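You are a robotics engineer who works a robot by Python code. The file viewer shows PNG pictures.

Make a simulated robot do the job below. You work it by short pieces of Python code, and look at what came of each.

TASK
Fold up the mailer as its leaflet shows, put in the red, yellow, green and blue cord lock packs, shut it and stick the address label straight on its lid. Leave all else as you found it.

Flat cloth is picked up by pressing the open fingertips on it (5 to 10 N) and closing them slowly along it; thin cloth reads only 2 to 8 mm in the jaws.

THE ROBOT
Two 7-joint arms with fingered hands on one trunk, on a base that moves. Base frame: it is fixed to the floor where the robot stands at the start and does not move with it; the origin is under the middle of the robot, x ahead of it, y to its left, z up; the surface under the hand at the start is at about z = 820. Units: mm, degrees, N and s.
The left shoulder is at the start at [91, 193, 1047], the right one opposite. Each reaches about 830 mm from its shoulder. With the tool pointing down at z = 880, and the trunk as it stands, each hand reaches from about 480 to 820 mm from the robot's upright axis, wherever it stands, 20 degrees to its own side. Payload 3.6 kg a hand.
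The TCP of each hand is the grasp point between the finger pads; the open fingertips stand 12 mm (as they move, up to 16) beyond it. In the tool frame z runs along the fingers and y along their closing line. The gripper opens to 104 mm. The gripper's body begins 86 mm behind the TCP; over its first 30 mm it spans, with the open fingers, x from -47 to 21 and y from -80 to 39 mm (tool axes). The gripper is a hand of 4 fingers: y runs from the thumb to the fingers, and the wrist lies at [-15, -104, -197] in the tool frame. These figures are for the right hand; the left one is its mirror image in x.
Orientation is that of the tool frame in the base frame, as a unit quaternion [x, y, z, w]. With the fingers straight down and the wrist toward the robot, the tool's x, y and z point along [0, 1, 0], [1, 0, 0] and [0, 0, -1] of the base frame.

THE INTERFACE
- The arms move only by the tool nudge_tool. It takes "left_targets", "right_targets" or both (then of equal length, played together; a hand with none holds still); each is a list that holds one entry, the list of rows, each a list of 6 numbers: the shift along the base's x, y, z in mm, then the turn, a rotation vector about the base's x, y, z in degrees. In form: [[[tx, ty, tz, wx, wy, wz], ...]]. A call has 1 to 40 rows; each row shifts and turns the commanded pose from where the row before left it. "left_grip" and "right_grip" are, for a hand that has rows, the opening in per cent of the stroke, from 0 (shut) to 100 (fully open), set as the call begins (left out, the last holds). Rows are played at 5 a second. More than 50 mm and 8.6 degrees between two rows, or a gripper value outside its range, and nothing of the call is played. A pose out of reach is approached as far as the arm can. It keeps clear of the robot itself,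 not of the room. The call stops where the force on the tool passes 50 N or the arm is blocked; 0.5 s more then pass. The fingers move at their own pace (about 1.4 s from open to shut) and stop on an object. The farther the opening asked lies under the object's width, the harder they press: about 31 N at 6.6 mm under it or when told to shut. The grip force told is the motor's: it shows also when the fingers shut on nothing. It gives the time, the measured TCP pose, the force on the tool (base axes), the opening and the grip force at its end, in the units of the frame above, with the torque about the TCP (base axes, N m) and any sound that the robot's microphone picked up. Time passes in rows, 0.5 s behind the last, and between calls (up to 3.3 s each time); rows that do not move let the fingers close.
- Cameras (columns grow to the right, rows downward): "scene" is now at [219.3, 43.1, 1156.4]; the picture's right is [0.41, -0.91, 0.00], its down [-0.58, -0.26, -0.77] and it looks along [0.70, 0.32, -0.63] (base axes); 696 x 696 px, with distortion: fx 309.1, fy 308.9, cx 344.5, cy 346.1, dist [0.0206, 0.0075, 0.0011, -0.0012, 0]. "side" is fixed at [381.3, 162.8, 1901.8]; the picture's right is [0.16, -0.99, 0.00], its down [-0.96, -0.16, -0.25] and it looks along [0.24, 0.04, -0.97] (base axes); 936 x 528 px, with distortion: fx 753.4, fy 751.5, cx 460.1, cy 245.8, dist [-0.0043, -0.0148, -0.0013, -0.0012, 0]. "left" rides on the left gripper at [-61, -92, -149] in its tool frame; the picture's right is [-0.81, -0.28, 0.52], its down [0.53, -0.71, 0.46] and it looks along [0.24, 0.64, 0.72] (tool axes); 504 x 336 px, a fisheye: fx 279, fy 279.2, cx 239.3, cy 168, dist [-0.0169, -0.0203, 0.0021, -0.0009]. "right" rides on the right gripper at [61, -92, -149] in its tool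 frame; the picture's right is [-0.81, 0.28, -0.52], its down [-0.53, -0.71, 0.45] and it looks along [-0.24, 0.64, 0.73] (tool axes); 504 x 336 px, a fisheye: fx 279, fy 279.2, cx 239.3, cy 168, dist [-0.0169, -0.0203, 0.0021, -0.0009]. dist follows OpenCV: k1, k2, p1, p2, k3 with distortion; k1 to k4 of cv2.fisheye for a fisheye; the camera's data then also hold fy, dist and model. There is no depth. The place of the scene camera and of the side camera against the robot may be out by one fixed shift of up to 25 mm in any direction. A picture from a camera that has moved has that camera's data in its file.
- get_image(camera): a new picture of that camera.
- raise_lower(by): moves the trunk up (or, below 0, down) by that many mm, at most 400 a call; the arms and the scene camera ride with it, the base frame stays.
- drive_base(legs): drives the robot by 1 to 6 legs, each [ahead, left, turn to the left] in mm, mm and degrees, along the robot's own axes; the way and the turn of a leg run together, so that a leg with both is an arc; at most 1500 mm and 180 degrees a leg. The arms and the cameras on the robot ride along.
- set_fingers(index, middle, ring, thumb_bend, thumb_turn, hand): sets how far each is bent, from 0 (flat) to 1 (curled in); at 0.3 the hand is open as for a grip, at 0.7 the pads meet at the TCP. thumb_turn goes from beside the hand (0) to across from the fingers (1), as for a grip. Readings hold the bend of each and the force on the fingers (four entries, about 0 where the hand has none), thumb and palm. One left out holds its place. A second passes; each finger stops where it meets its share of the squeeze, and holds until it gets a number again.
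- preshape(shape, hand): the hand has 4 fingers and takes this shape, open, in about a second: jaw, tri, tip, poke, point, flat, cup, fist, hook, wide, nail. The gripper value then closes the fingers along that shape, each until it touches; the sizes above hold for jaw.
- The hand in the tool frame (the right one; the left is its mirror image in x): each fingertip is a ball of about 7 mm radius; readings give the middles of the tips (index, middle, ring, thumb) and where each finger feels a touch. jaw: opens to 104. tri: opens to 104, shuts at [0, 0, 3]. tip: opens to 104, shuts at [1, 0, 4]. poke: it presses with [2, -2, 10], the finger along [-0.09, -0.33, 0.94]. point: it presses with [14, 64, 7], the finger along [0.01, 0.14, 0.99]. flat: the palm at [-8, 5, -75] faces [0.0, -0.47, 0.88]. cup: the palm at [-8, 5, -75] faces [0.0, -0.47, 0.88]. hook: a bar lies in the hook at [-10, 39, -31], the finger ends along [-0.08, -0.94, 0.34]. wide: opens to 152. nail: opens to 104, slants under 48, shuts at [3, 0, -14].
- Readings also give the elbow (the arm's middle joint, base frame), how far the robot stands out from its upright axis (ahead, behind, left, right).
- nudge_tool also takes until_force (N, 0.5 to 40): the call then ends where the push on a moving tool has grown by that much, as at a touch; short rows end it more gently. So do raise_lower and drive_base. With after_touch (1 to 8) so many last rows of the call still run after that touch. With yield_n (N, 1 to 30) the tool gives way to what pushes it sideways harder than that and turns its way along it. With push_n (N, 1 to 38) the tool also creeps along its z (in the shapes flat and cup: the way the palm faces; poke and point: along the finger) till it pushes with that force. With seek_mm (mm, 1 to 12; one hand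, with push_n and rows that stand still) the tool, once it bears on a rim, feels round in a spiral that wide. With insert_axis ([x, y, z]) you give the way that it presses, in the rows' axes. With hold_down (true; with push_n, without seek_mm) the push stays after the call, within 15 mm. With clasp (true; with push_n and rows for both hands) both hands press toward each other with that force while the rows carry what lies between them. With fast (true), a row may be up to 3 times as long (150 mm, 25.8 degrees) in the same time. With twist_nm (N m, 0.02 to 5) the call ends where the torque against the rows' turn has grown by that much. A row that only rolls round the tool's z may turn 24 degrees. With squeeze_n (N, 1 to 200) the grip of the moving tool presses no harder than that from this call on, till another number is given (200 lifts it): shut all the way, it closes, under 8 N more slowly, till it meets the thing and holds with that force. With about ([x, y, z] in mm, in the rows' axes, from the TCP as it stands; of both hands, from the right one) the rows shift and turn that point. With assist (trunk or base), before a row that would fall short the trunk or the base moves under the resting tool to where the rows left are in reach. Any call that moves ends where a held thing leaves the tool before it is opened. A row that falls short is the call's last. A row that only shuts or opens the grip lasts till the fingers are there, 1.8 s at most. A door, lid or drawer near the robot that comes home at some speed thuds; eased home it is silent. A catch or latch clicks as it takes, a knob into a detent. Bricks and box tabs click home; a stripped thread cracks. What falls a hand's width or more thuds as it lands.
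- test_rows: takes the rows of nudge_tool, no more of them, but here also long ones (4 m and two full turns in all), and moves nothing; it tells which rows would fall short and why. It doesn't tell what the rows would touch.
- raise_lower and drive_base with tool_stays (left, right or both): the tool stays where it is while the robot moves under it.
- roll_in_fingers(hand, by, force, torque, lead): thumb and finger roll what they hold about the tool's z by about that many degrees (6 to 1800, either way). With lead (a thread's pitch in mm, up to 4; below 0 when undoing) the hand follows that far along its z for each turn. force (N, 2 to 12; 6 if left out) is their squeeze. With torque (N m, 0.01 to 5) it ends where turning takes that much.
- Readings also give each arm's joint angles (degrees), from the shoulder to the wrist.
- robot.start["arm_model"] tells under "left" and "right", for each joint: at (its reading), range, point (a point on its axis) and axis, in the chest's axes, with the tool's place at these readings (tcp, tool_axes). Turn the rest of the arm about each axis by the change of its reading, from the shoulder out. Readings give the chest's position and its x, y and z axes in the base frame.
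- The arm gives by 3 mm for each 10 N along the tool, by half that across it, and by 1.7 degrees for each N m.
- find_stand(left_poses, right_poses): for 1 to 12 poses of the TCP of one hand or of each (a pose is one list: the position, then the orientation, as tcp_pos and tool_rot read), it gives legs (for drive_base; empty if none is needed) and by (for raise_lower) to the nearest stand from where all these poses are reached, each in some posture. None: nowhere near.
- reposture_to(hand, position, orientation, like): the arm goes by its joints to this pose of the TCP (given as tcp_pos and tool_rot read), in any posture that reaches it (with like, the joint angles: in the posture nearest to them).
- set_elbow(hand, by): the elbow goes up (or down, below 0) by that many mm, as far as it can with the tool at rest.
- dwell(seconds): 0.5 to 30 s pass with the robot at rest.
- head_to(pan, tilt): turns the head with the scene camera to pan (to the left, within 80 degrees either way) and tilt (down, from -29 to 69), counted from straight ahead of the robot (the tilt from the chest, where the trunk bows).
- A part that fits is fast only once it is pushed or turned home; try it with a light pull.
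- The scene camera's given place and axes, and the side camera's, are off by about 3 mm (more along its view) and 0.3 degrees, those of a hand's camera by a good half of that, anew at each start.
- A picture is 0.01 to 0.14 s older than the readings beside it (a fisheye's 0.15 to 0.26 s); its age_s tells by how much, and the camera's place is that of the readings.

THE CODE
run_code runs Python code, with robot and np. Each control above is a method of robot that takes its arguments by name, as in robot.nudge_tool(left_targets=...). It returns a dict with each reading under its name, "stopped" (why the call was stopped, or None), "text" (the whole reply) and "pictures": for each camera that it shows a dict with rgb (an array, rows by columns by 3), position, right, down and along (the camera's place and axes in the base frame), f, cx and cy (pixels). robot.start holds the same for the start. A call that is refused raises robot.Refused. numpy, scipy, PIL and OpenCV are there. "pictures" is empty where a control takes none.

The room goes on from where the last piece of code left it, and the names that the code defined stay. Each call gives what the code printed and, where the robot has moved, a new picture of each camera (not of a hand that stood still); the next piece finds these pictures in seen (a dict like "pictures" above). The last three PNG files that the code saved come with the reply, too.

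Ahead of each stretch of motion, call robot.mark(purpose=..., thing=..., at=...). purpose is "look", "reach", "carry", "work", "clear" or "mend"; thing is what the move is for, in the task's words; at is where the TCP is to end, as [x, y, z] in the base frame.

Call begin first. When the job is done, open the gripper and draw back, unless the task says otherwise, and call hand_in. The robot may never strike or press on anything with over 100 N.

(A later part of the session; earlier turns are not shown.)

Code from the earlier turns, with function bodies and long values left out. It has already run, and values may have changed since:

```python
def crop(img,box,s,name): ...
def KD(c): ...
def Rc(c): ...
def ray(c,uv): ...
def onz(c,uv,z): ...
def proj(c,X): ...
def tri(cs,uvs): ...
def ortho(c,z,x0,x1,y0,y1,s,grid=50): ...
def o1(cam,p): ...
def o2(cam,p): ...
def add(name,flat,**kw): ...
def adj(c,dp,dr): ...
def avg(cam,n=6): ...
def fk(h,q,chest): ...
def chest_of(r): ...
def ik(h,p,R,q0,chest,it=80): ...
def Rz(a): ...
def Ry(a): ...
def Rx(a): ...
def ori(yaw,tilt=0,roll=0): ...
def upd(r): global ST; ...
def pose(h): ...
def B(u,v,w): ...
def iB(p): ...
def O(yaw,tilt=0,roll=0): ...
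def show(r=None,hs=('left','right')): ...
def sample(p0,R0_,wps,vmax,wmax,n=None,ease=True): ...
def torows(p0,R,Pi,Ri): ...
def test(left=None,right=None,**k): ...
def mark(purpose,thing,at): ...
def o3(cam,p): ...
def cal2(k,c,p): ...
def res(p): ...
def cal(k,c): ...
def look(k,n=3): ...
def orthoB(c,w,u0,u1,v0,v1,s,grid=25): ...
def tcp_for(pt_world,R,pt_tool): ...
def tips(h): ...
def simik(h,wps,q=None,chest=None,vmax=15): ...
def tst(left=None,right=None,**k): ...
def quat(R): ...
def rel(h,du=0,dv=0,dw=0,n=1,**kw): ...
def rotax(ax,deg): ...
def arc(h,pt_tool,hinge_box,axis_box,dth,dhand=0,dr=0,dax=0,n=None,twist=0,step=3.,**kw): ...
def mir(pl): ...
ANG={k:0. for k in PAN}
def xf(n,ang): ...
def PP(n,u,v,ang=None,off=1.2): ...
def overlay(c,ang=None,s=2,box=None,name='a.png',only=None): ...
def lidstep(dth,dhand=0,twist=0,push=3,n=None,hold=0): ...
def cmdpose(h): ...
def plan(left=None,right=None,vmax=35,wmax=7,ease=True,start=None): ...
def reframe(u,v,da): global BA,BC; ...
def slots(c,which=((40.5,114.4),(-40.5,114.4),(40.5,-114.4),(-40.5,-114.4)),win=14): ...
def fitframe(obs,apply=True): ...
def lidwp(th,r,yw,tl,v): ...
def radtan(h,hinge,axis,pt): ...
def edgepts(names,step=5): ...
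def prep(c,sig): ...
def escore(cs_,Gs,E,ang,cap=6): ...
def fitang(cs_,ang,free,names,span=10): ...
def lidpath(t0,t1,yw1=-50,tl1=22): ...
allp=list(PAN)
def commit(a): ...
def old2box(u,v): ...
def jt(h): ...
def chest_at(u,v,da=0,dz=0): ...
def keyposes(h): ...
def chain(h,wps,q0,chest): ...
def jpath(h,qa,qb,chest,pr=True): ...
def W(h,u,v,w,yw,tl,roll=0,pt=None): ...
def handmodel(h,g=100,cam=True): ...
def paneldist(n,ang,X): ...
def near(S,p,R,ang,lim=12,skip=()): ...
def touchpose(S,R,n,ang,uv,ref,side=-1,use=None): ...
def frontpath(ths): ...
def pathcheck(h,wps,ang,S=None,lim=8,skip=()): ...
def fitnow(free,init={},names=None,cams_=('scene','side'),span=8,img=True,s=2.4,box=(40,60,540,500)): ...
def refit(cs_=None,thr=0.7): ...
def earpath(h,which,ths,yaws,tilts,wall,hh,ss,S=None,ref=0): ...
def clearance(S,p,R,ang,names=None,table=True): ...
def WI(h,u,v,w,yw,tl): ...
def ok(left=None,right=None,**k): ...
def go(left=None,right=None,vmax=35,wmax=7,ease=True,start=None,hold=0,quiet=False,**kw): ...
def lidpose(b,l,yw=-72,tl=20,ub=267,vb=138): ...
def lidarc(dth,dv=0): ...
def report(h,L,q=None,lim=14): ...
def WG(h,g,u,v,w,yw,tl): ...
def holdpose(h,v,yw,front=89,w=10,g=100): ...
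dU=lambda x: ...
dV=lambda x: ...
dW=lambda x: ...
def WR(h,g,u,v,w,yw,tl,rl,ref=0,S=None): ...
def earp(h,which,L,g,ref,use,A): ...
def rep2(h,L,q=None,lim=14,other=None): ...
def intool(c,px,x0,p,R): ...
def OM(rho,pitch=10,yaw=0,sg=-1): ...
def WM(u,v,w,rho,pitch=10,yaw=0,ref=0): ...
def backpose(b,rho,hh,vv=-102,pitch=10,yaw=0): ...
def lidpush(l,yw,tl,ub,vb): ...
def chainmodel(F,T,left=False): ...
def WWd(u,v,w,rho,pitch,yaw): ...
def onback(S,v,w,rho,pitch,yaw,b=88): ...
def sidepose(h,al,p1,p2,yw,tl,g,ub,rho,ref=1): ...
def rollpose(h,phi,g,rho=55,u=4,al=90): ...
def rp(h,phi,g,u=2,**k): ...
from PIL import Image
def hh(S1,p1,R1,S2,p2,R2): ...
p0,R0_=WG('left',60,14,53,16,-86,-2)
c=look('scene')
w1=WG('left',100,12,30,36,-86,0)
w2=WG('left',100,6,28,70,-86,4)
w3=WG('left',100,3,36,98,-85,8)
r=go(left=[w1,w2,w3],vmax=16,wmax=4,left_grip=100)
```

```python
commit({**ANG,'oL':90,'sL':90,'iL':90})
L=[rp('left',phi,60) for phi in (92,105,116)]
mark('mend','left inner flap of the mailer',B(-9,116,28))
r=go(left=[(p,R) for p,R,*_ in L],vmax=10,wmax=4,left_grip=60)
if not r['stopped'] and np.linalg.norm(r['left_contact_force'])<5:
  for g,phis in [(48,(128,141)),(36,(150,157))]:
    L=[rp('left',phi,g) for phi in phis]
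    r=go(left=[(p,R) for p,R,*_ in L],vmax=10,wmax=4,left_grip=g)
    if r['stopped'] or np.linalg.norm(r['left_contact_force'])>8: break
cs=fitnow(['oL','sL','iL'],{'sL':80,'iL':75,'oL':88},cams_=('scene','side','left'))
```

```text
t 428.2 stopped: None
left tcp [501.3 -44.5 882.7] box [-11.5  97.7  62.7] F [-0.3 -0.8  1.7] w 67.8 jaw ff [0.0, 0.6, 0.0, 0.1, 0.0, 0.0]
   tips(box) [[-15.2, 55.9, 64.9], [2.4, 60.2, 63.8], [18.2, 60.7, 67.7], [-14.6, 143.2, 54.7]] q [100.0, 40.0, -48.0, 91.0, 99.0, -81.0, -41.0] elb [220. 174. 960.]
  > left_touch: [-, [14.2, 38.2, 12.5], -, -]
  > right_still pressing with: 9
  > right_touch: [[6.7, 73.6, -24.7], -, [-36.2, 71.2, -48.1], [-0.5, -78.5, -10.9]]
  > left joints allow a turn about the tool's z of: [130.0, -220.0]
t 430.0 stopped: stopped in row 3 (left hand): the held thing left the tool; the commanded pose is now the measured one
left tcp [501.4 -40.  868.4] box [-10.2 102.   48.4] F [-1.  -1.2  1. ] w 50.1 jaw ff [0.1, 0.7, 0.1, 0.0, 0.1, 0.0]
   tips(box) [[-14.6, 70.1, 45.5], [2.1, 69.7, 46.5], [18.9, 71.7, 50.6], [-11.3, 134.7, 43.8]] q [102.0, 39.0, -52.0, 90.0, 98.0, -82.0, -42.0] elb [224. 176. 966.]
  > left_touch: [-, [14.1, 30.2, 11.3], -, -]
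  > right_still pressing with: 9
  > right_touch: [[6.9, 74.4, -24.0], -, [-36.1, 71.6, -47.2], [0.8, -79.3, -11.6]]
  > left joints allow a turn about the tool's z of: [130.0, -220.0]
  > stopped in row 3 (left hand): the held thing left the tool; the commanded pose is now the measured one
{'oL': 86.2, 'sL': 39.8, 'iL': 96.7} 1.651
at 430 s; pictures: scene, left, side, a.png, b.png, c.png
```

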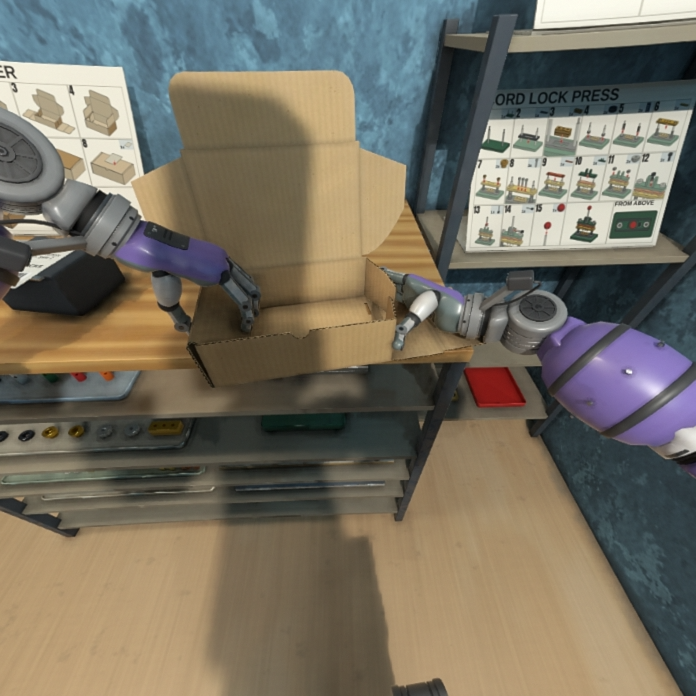

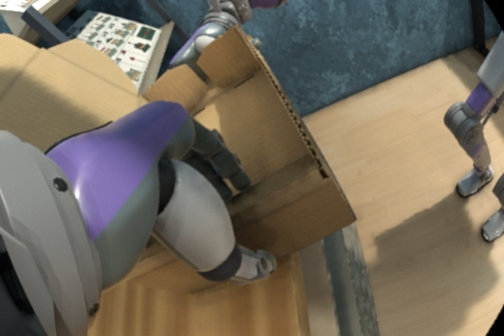

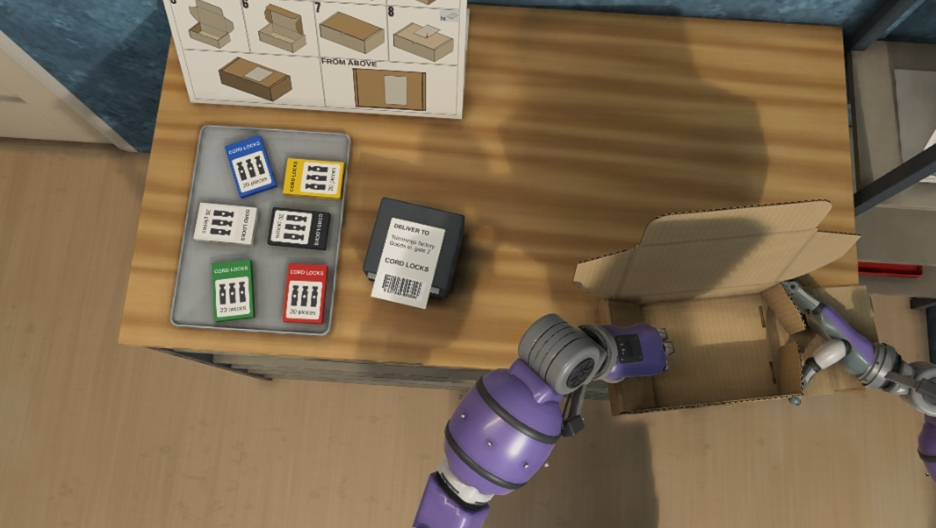

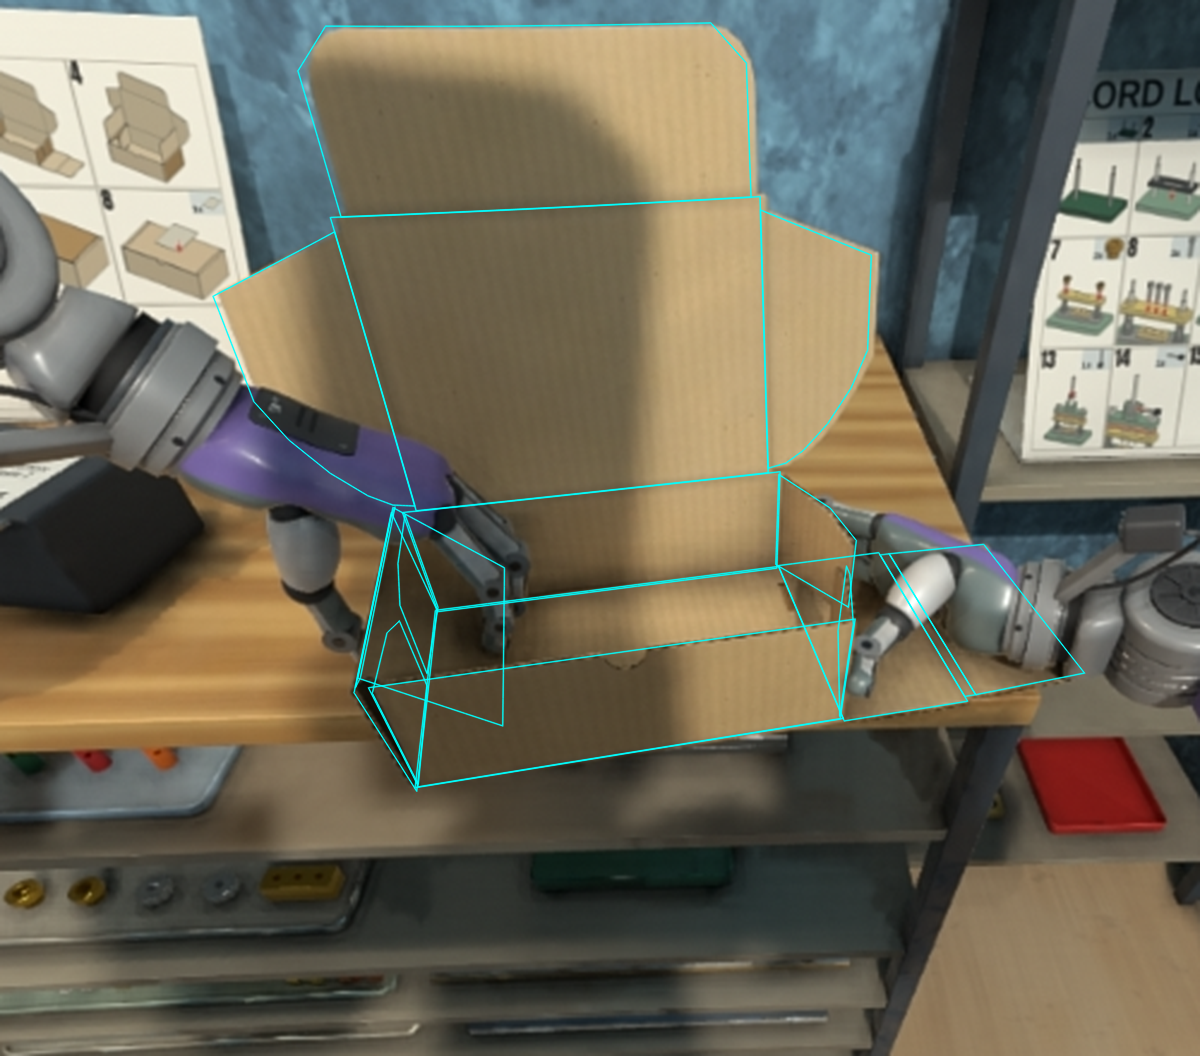

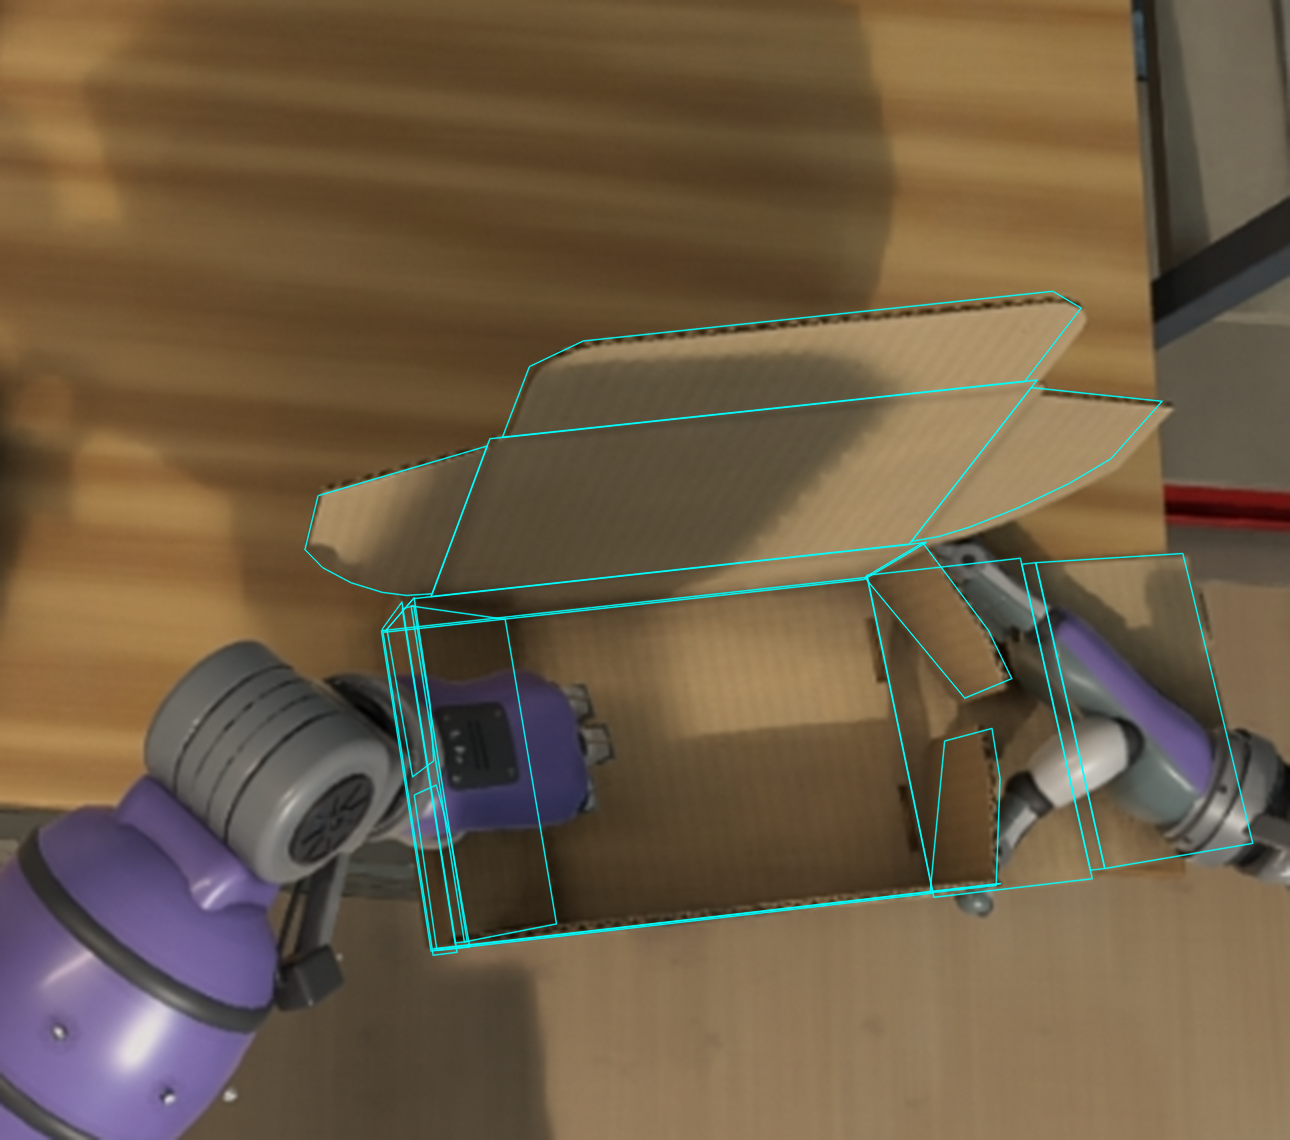

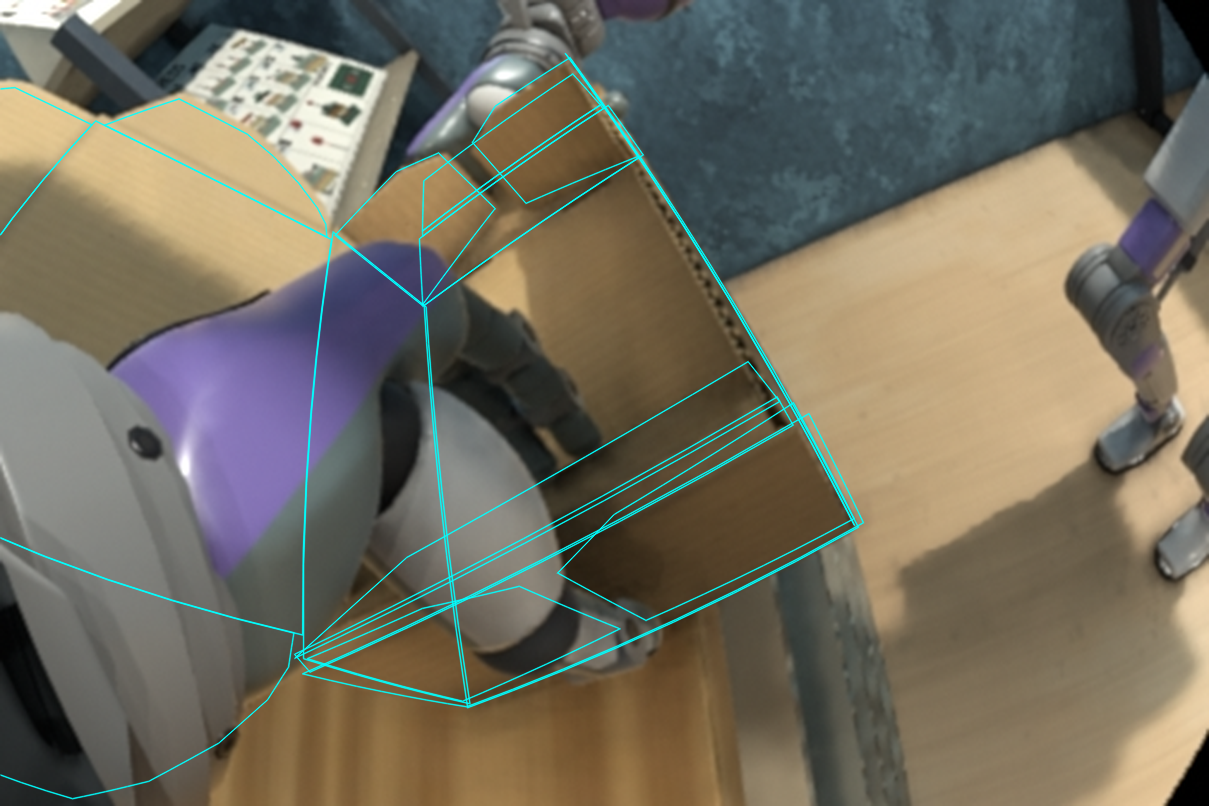

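```python
cs_=[look('scene'),look('side')]
for c in cs_: print(slots(c,win=9))
a=fitang(cs_,{**ANG,'du':0,'dv':0,'da':0},['du','dv','da','back','lid','front'],allp,4); print(a)
```

```text
[[  40.5   114.4    37.12  114.03    0.04]
 [ -40.5   114.4   -36.62  112.28    0.05]
 [  40.5  -114.4    41.88 -117.03    0.6 ]
 [ -40.5  -114.4   -33.38 -114.53    0.13]]
[[  40.5   114.4    47.62  111.03    0.09]
 [ -40.5   114.4   -46.88  118.03    0.35]
 [  40.5  -114.4    40.62 -116.78    0.7 ]
 [ -40.5  -114.4   -40.62 -115.53    0.69]]
{'du': -0.1, 'dv': 0.3, 'da': -11.0, 'back': 89.6, 'lid': -13.3, 'front': 90.4} 1.214
{'base': 0.0, 'front': 90.44565785401775, 'back': 89.58268722993006, 'lid': -13.264523152402809, 'tuck': 0, 'eFL': 90, 'eBL': 90, 'dL': 1.3506707394612967, 'oL': 86.20555018847469, 'sL': 39.76537351952251, 'iL': 96.6565728736522, 'eFR': 73.49755396625886, 'eBR': 62.43731251398978, 'dR': 0.0, 'oR': 0.0, 'sR': 0.0, 'iR': 0.0, 'du': -0.0576409111932301, 'dv': 0.2857603657925344, 'da': -11.023715832325715}
at 430 s; pictures: none, as the robot has not moved
```

```python
a=fitang(cs_,{**ANG,'du':0,'dv':0,'yaw':0},['du','dv','yaw','back','lid','front'],allp,4)
```

```text
{'du': 0.5, 'dv': 0.2, 'yaw': -0.5, 'back': 88.0, 'lid': -11.7, 'front': 90.0} 1.244
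at 430 s; pictures: none, as the robot has not moved
```

```python
reframe(1.0,-1.7,-0.6); commit({'oL':90,'sL':90,'iL':90,'back':88,'lid':-11.7,'front':90})
L=[rp('left',phi,36,u=5) for phi in (147,157)]
mark('mend','left inner flap of the mailer',B(-6,116,28))
r=go(left=[(p,R) for p,R,*_ in L],vmax=8,wmax=4,left_grip=36)
R1=O(-89,0)
r=go(left=[(B(-6,114,31),R1),(B(-6,117,29),R1)],vmax=4,wmax=3,left_grip=0,squeeze_n=18,hold=5)
cs=fitnow(['oL','sL','iL'],{'sL':85,'iL':92,'oL':89},cams_=('scene','side','left'),span=4)
```

```text
t 431.3 stopped: None
left tcp [504.2 -33.4 856.4] box [ -7.9 109.3  36.4] F [1.  1.6 1.6] w 32.0 jaw ff [1.3, 0.0, 0.1, 0.0, 4.1, 0.1]
   tips(box) [[-13.1, 89.5, 33.1], [4.5, 86.7, 34.3], [20.1, 90.2, 36.5], [-9.0, 127.5, 33.8]] q [102.0, 39.0, -53.0, 89.0, 96.0, -82.0, -43.0] elb [226. 170. 963.]
  > left_touch: [[-6.1, 14.2, 5.4], -, -, [-0.1, -12.3, 2.5]]
  > right_still pressing with: 9
  > right_touch: [[7.3, 73.4, -25.0], -, [-35.6, 72.0, -47.7], [1.0, -78.4, -12.1]]
  > left joints allow a turn about the tool's z of: [120.0, -220.0]
t 433.9 stopped: None
left tcp [504.2 -24.3 852.7] box [ -5.6 118.1  32.7] F [-2.1  5.4  8.9] w 14.3 jaw ff [7.4, 1.6, 0.3, 0.0, 13.8, 0.0]
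   tips(box) [[-9.9, 108.3, 30.8], [5.7, 107.8, 30.3], [21.7, 105.9, 33.2], [-6.6, 127.4, 31.0]] q [102.0, 38.0, -53.0, 86.0, 97.0, -84.0, -46.0] elb [233. 168. 963.]
  > left_mean force: [-3.28, 3.78, 8.9]
  > left_touch: [[-5.3, 5.0, 2.0], [10.1, 6.2, 2.2], [27.8, 5.8, -0.5], [-0.2, -4.0, 1.8]]
  > right_mean force: [2.48, -2.57, 8.82]
  > right_still pressing with: 9
  > right_touch: [[7.1, 73.6, -24.5], -, [-35.1, 72.2, -47.6], [-0.2, -78.3, -12.1]]
  > left joints allow a turn about the tool's z of: [120.0, -210.0]
{'oL': 89.0, 'sL': 81.9, 'iL': 104.9} 1.703
at 434 s; pictures: scene, left, side, a.png, b.png, c.png
```

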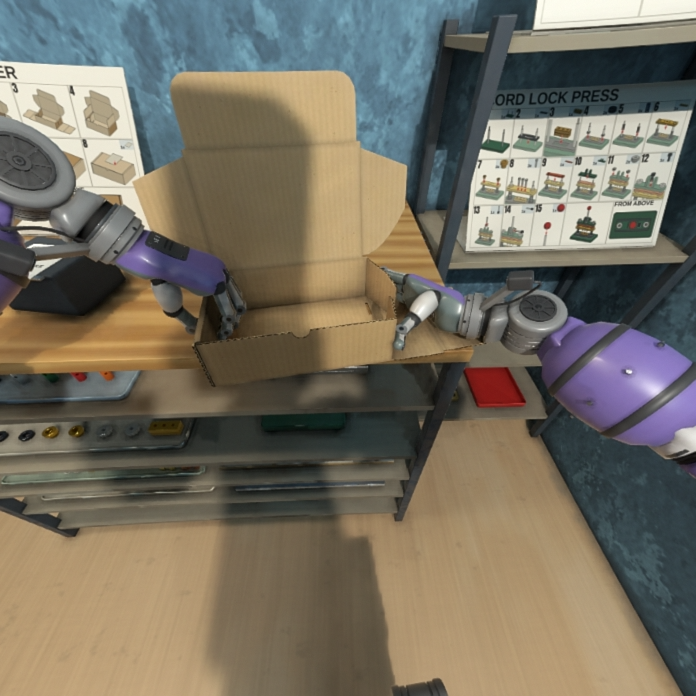

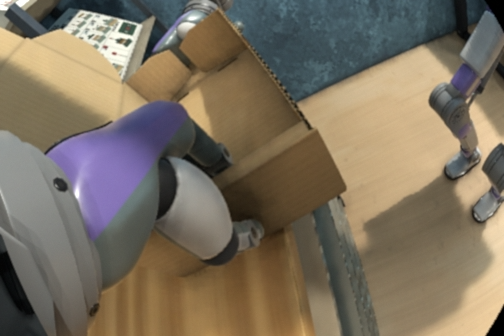

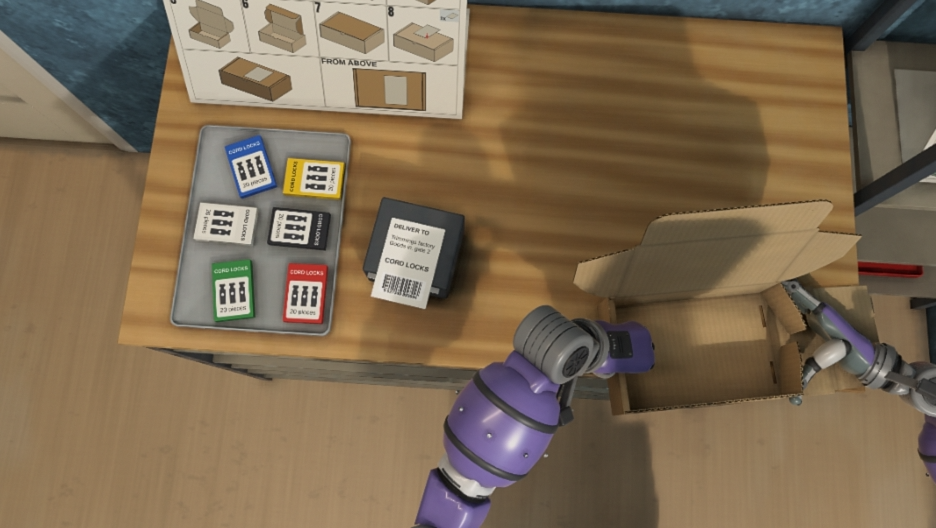

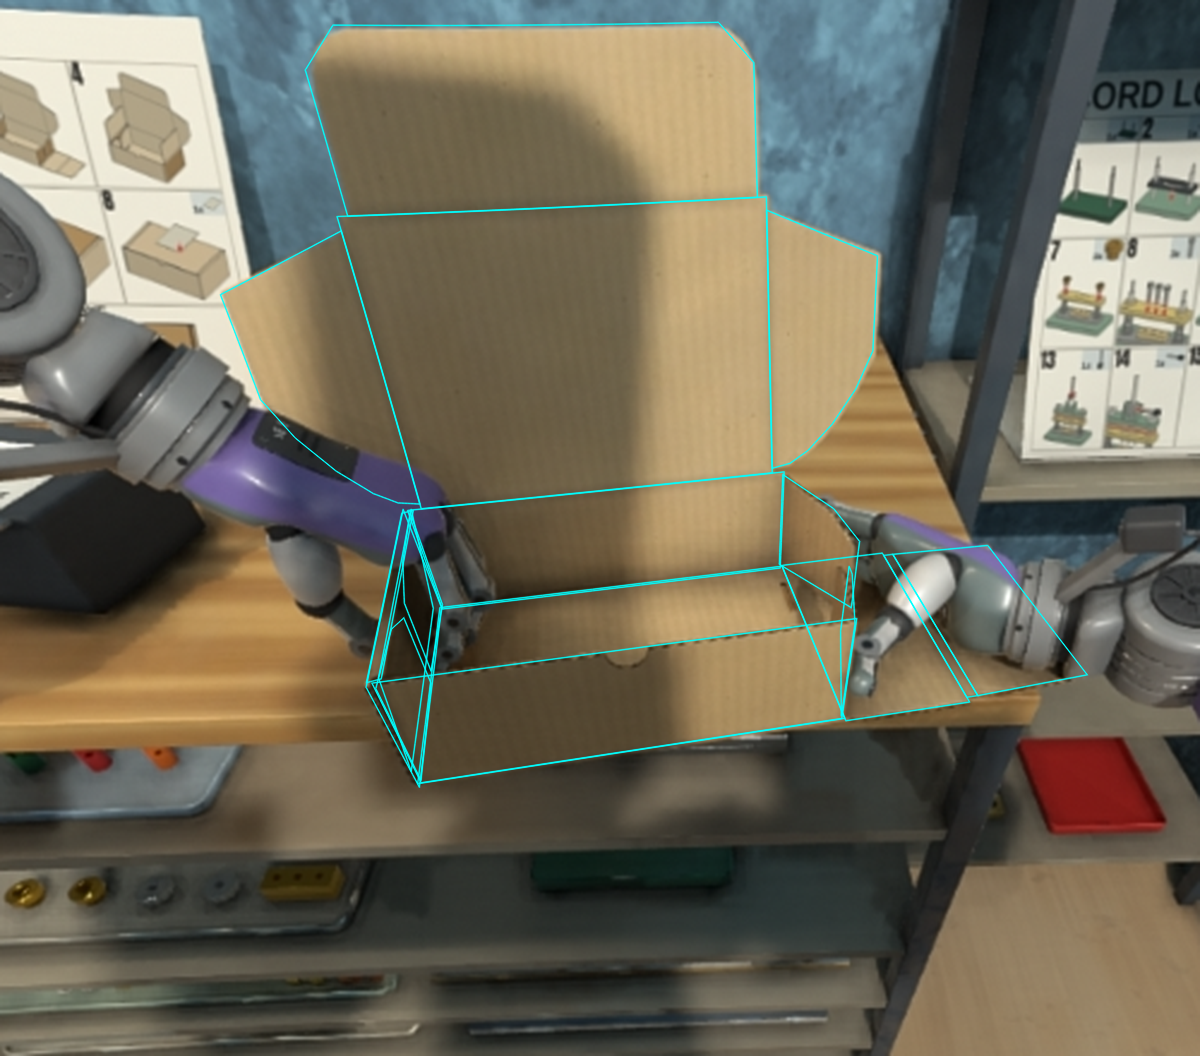

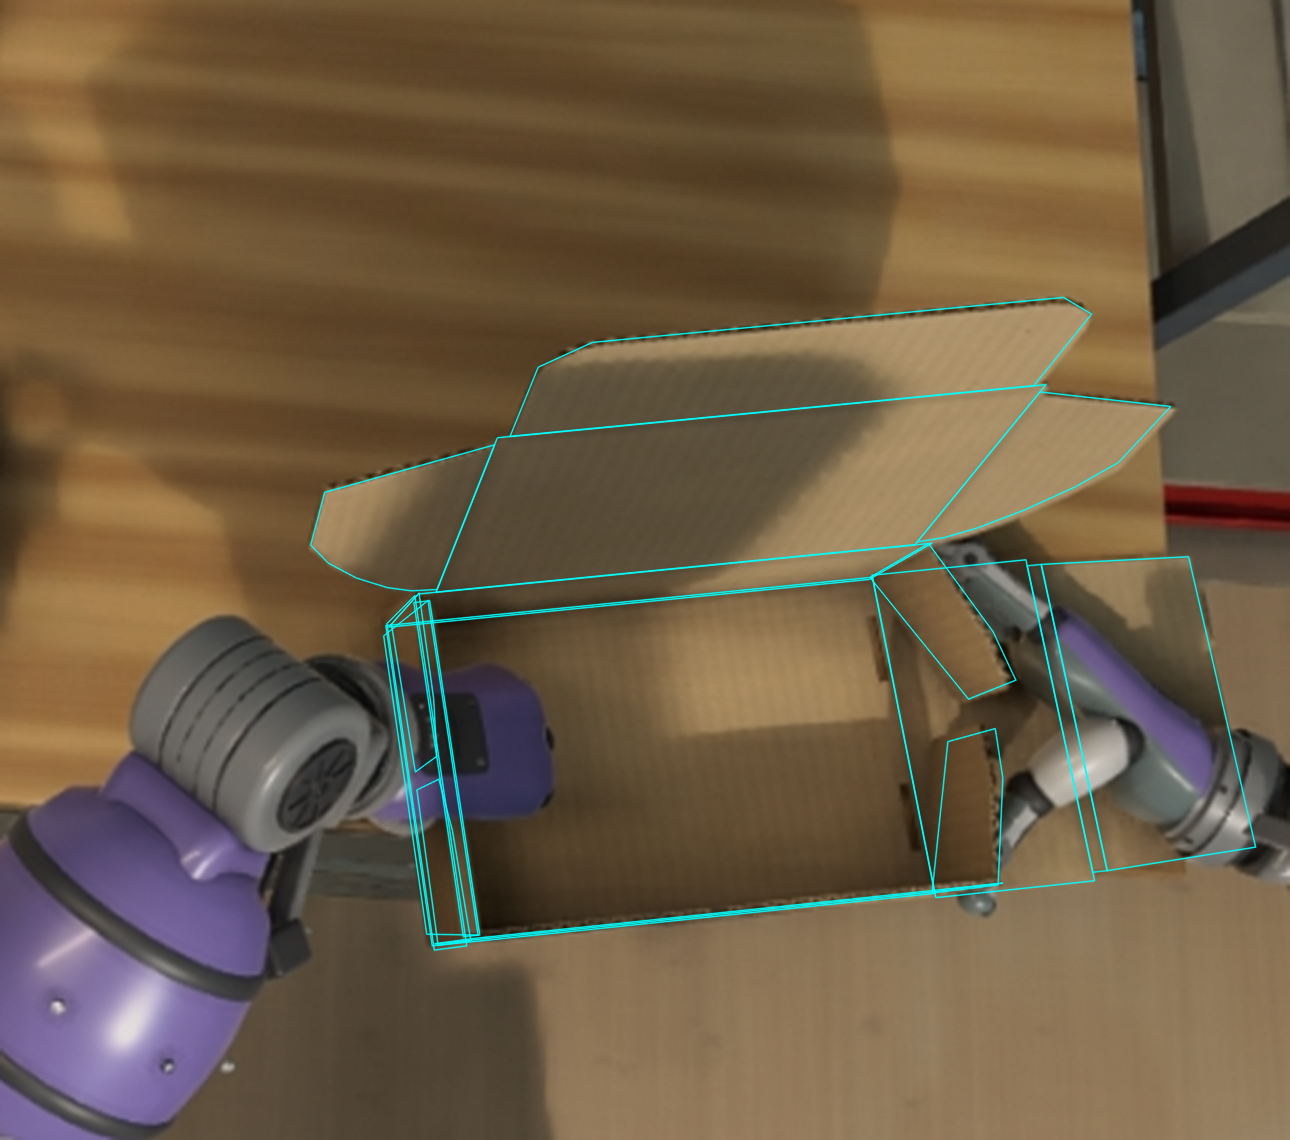

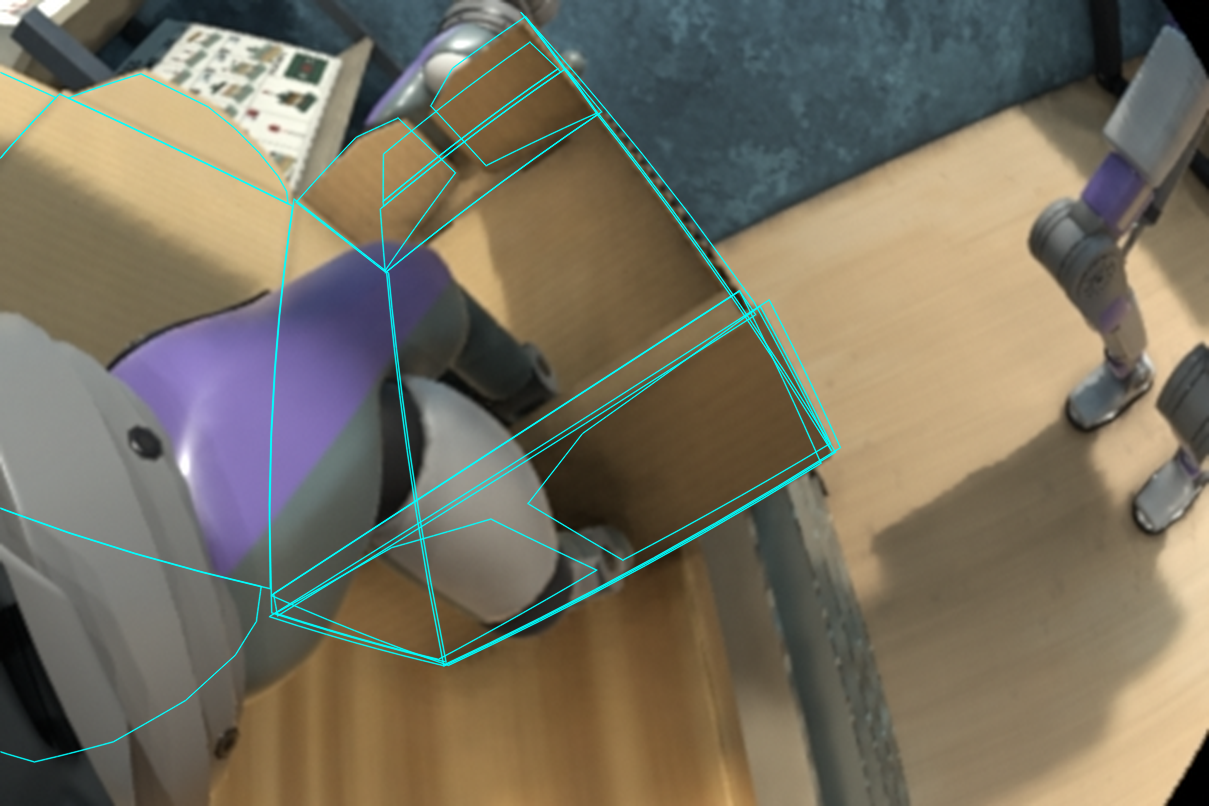

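```python
commit({'oL':90,'sL':88,'iL':94})
mark('work','left inner flap of the mailer',B(-6,118,24))
r=rel('left',dw=-9,n=6,until_force=20)
print(r['text'][-200:])
```

```text
t 435.6 stopped: None
left tcp [504.4 -25.2 846.6] box [ -5.6 117.1  26.6] F [-1.   2.5 12.7] w 14.2 jaw ff [7.5, 2.3, 1.9, 0.0, 15.0, 0.0]
   tips(box) [[-11.5, 108.4, 24.1], [5.8, 106.2, 26.2], [23.0, 106.0, 27.5], [-4.4, 126.2, 26.0]] q [101.0, 38.0, -53.0, 86.0, 97.0, -84.0, -47.0] elb [228. 170. 959.]
  > left_touch: [[-5.2, 5.6, 2.5], [10.9, 4.9, 0.4], [28.3, 5.1, -1.1], [0.4, -3.8, 0.7]]
  > right_still pressing with: 9
  > right_touch: [[7.4, 73.6, -24.8], -, [-34.8, 72.7, -45.3], [0.8, -77.7, -12.1]]
  > left joints allow a turn about the tool's z of: [120.0, -210.0]
nds out: [666.0, 289.0, 447.0, 485.0]
chest position: [64.1, -251.1, 1061.5]
chest axes: [[0.7924, 0.1962, -0.5776], [-0.2404, 0.9707, -0.0001], [0.5606, 0.1389, 0.8163]]
head pan, tilt: [-10.0, 45.0]
at 436 s; pictures: scene, left, side
```

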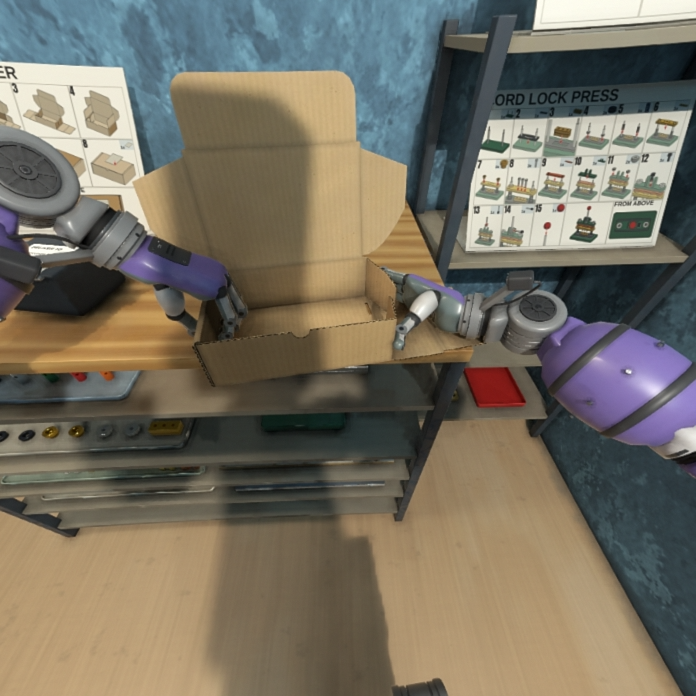

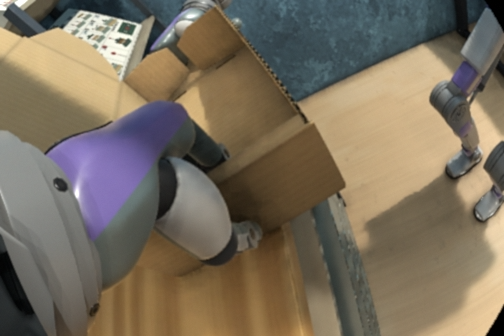

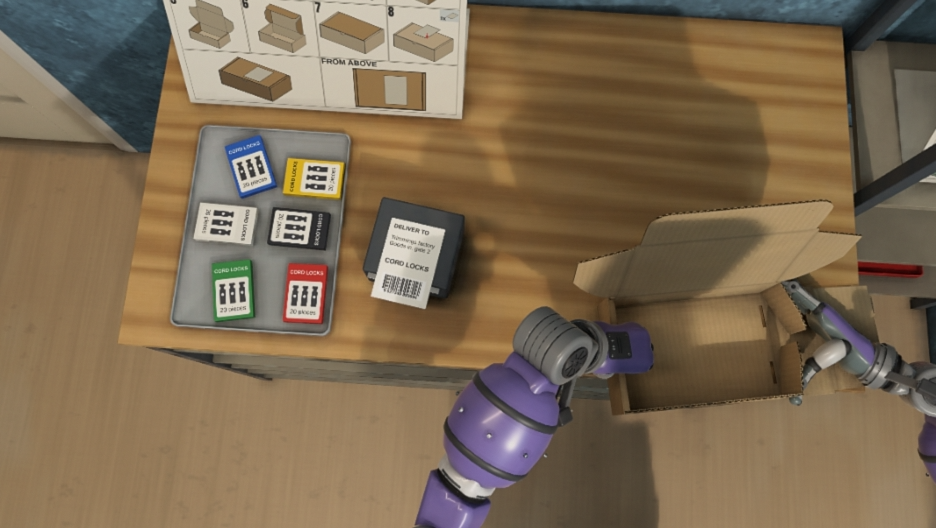

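```python
c=look('left')
Image.fromarray(c['rgb']).crop((240,80,360,220)).resize((1080,1260),Image.BICUBIC).save('a.png')
c=look('scene')
im=c['rgb'][270:400,180:290].astype(float); im=np.clip((im/255)**0.6*300-30,0,255).astype(np.uint8)
Image.fromarray(im).resize((1100,1300),Image.BICUBIC).save('b.png')
c=look('right')
Image.fromarray(c['rgb']).resize((1512,1008),Image.BICUBIC).save('c.png')
```

```text
at 436 s; pictures: a.png, b.png, c.png
```

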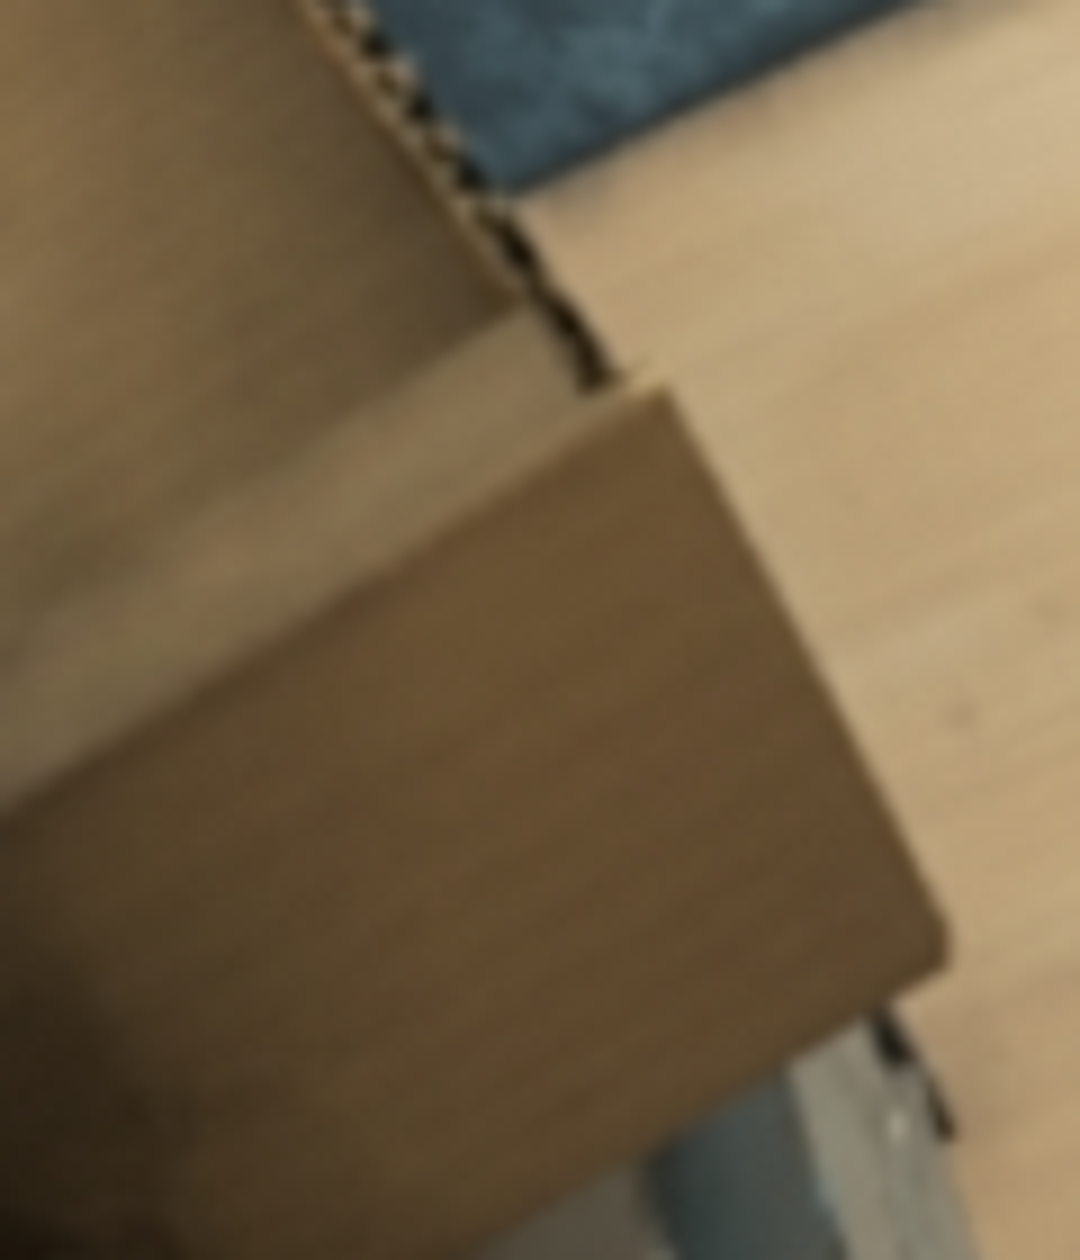

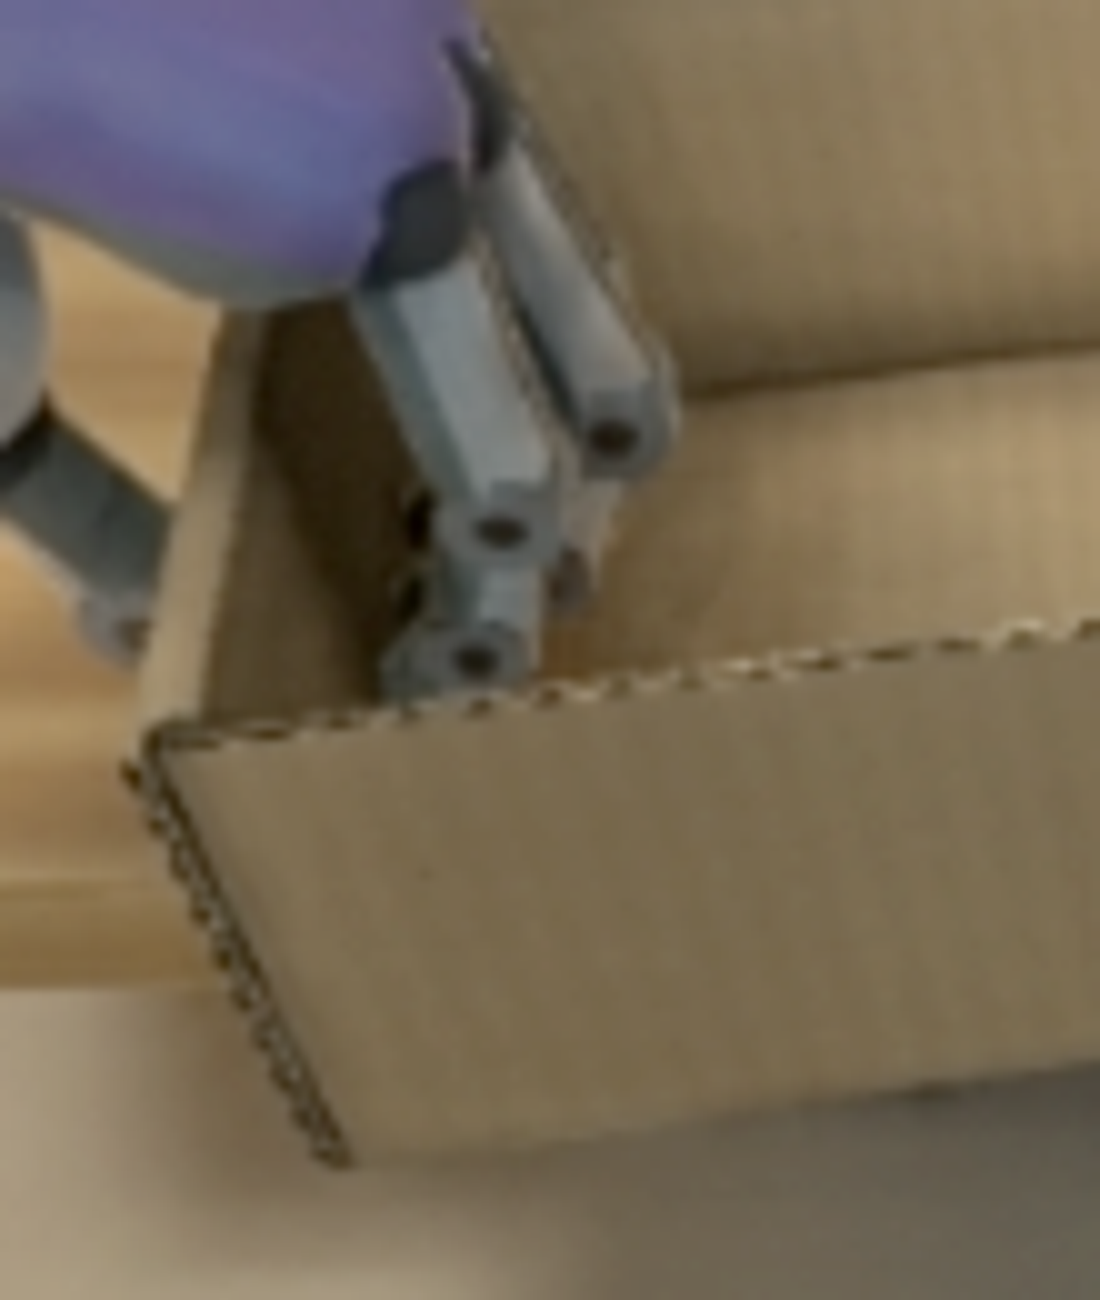

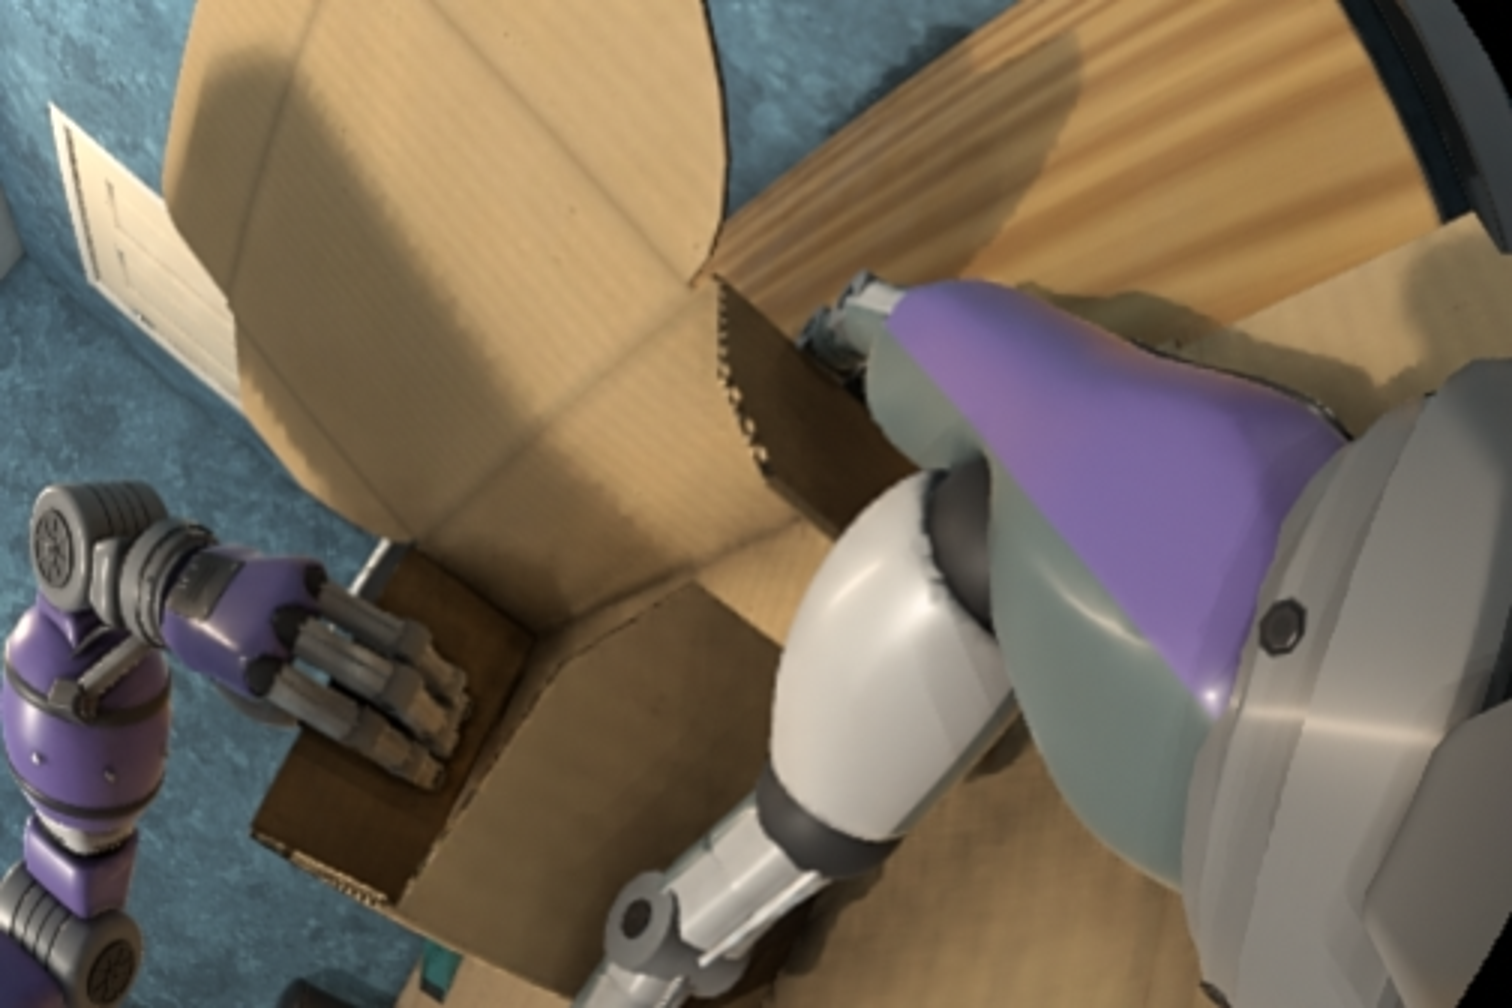

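```python
REF={k:look(k) for k in ('right','scene','left')}
mark('work','left inner flap of the mailer',B(-6,117,19))
r=rel('left',dw=-10,n=6,until_force=22,left_grip=0,squeeze_n=200)
REF2={k:look(k) for k in ('right','scene','left')}
a=np.concatenate([REF['right']['rgb'][170:310,70:200],REF2['right']['rgb'][170:310,70:200]],1).astype(float)
Image.fromarray(np.clip((a/255)**0.55*300-30,0,255).astype(np.uint8)).resize((1560,840),Image.BICUBIC).save('c.png')
```

```text
t 437.4 stopped: None
left tcp [504.8 -24.8 843.1] box [ -5.1 117.4  23.1] F [ 0.8  4.  27.5] w 10.7 jaw ff [21.5, 6.0, 3.0, 0.0, 34.6, 0.1]
   tips(box) [[-17.6, 110.1, 19.8], [4.8, 108.2, 22.4], [22.3, 107.5, 24.8], [-6.2, 126.4, 22.0]] q [101.0, 38.0, -53.0, 86.0, 96.0, -83.0, -47.0] elb [226. 168. 957.]
  > left_touch: [[-13.4, 3.7, 3.2], [10.2, 5.3, 0.9], [27.6, 4.1, -1.0], [-0.5, -5.9, 0.9]]
  > right_still pressing with: 9
  > right_touch: [[6.8, 74.1, -25.6], -, [-35.2, 71.9, -46.4], [1.1, -77.2, -11.8]]
  > left joints allow a turn about the tool's z of: [120.0, -210.0]
at 437 s; pictures: scene, left, side, c.png
```

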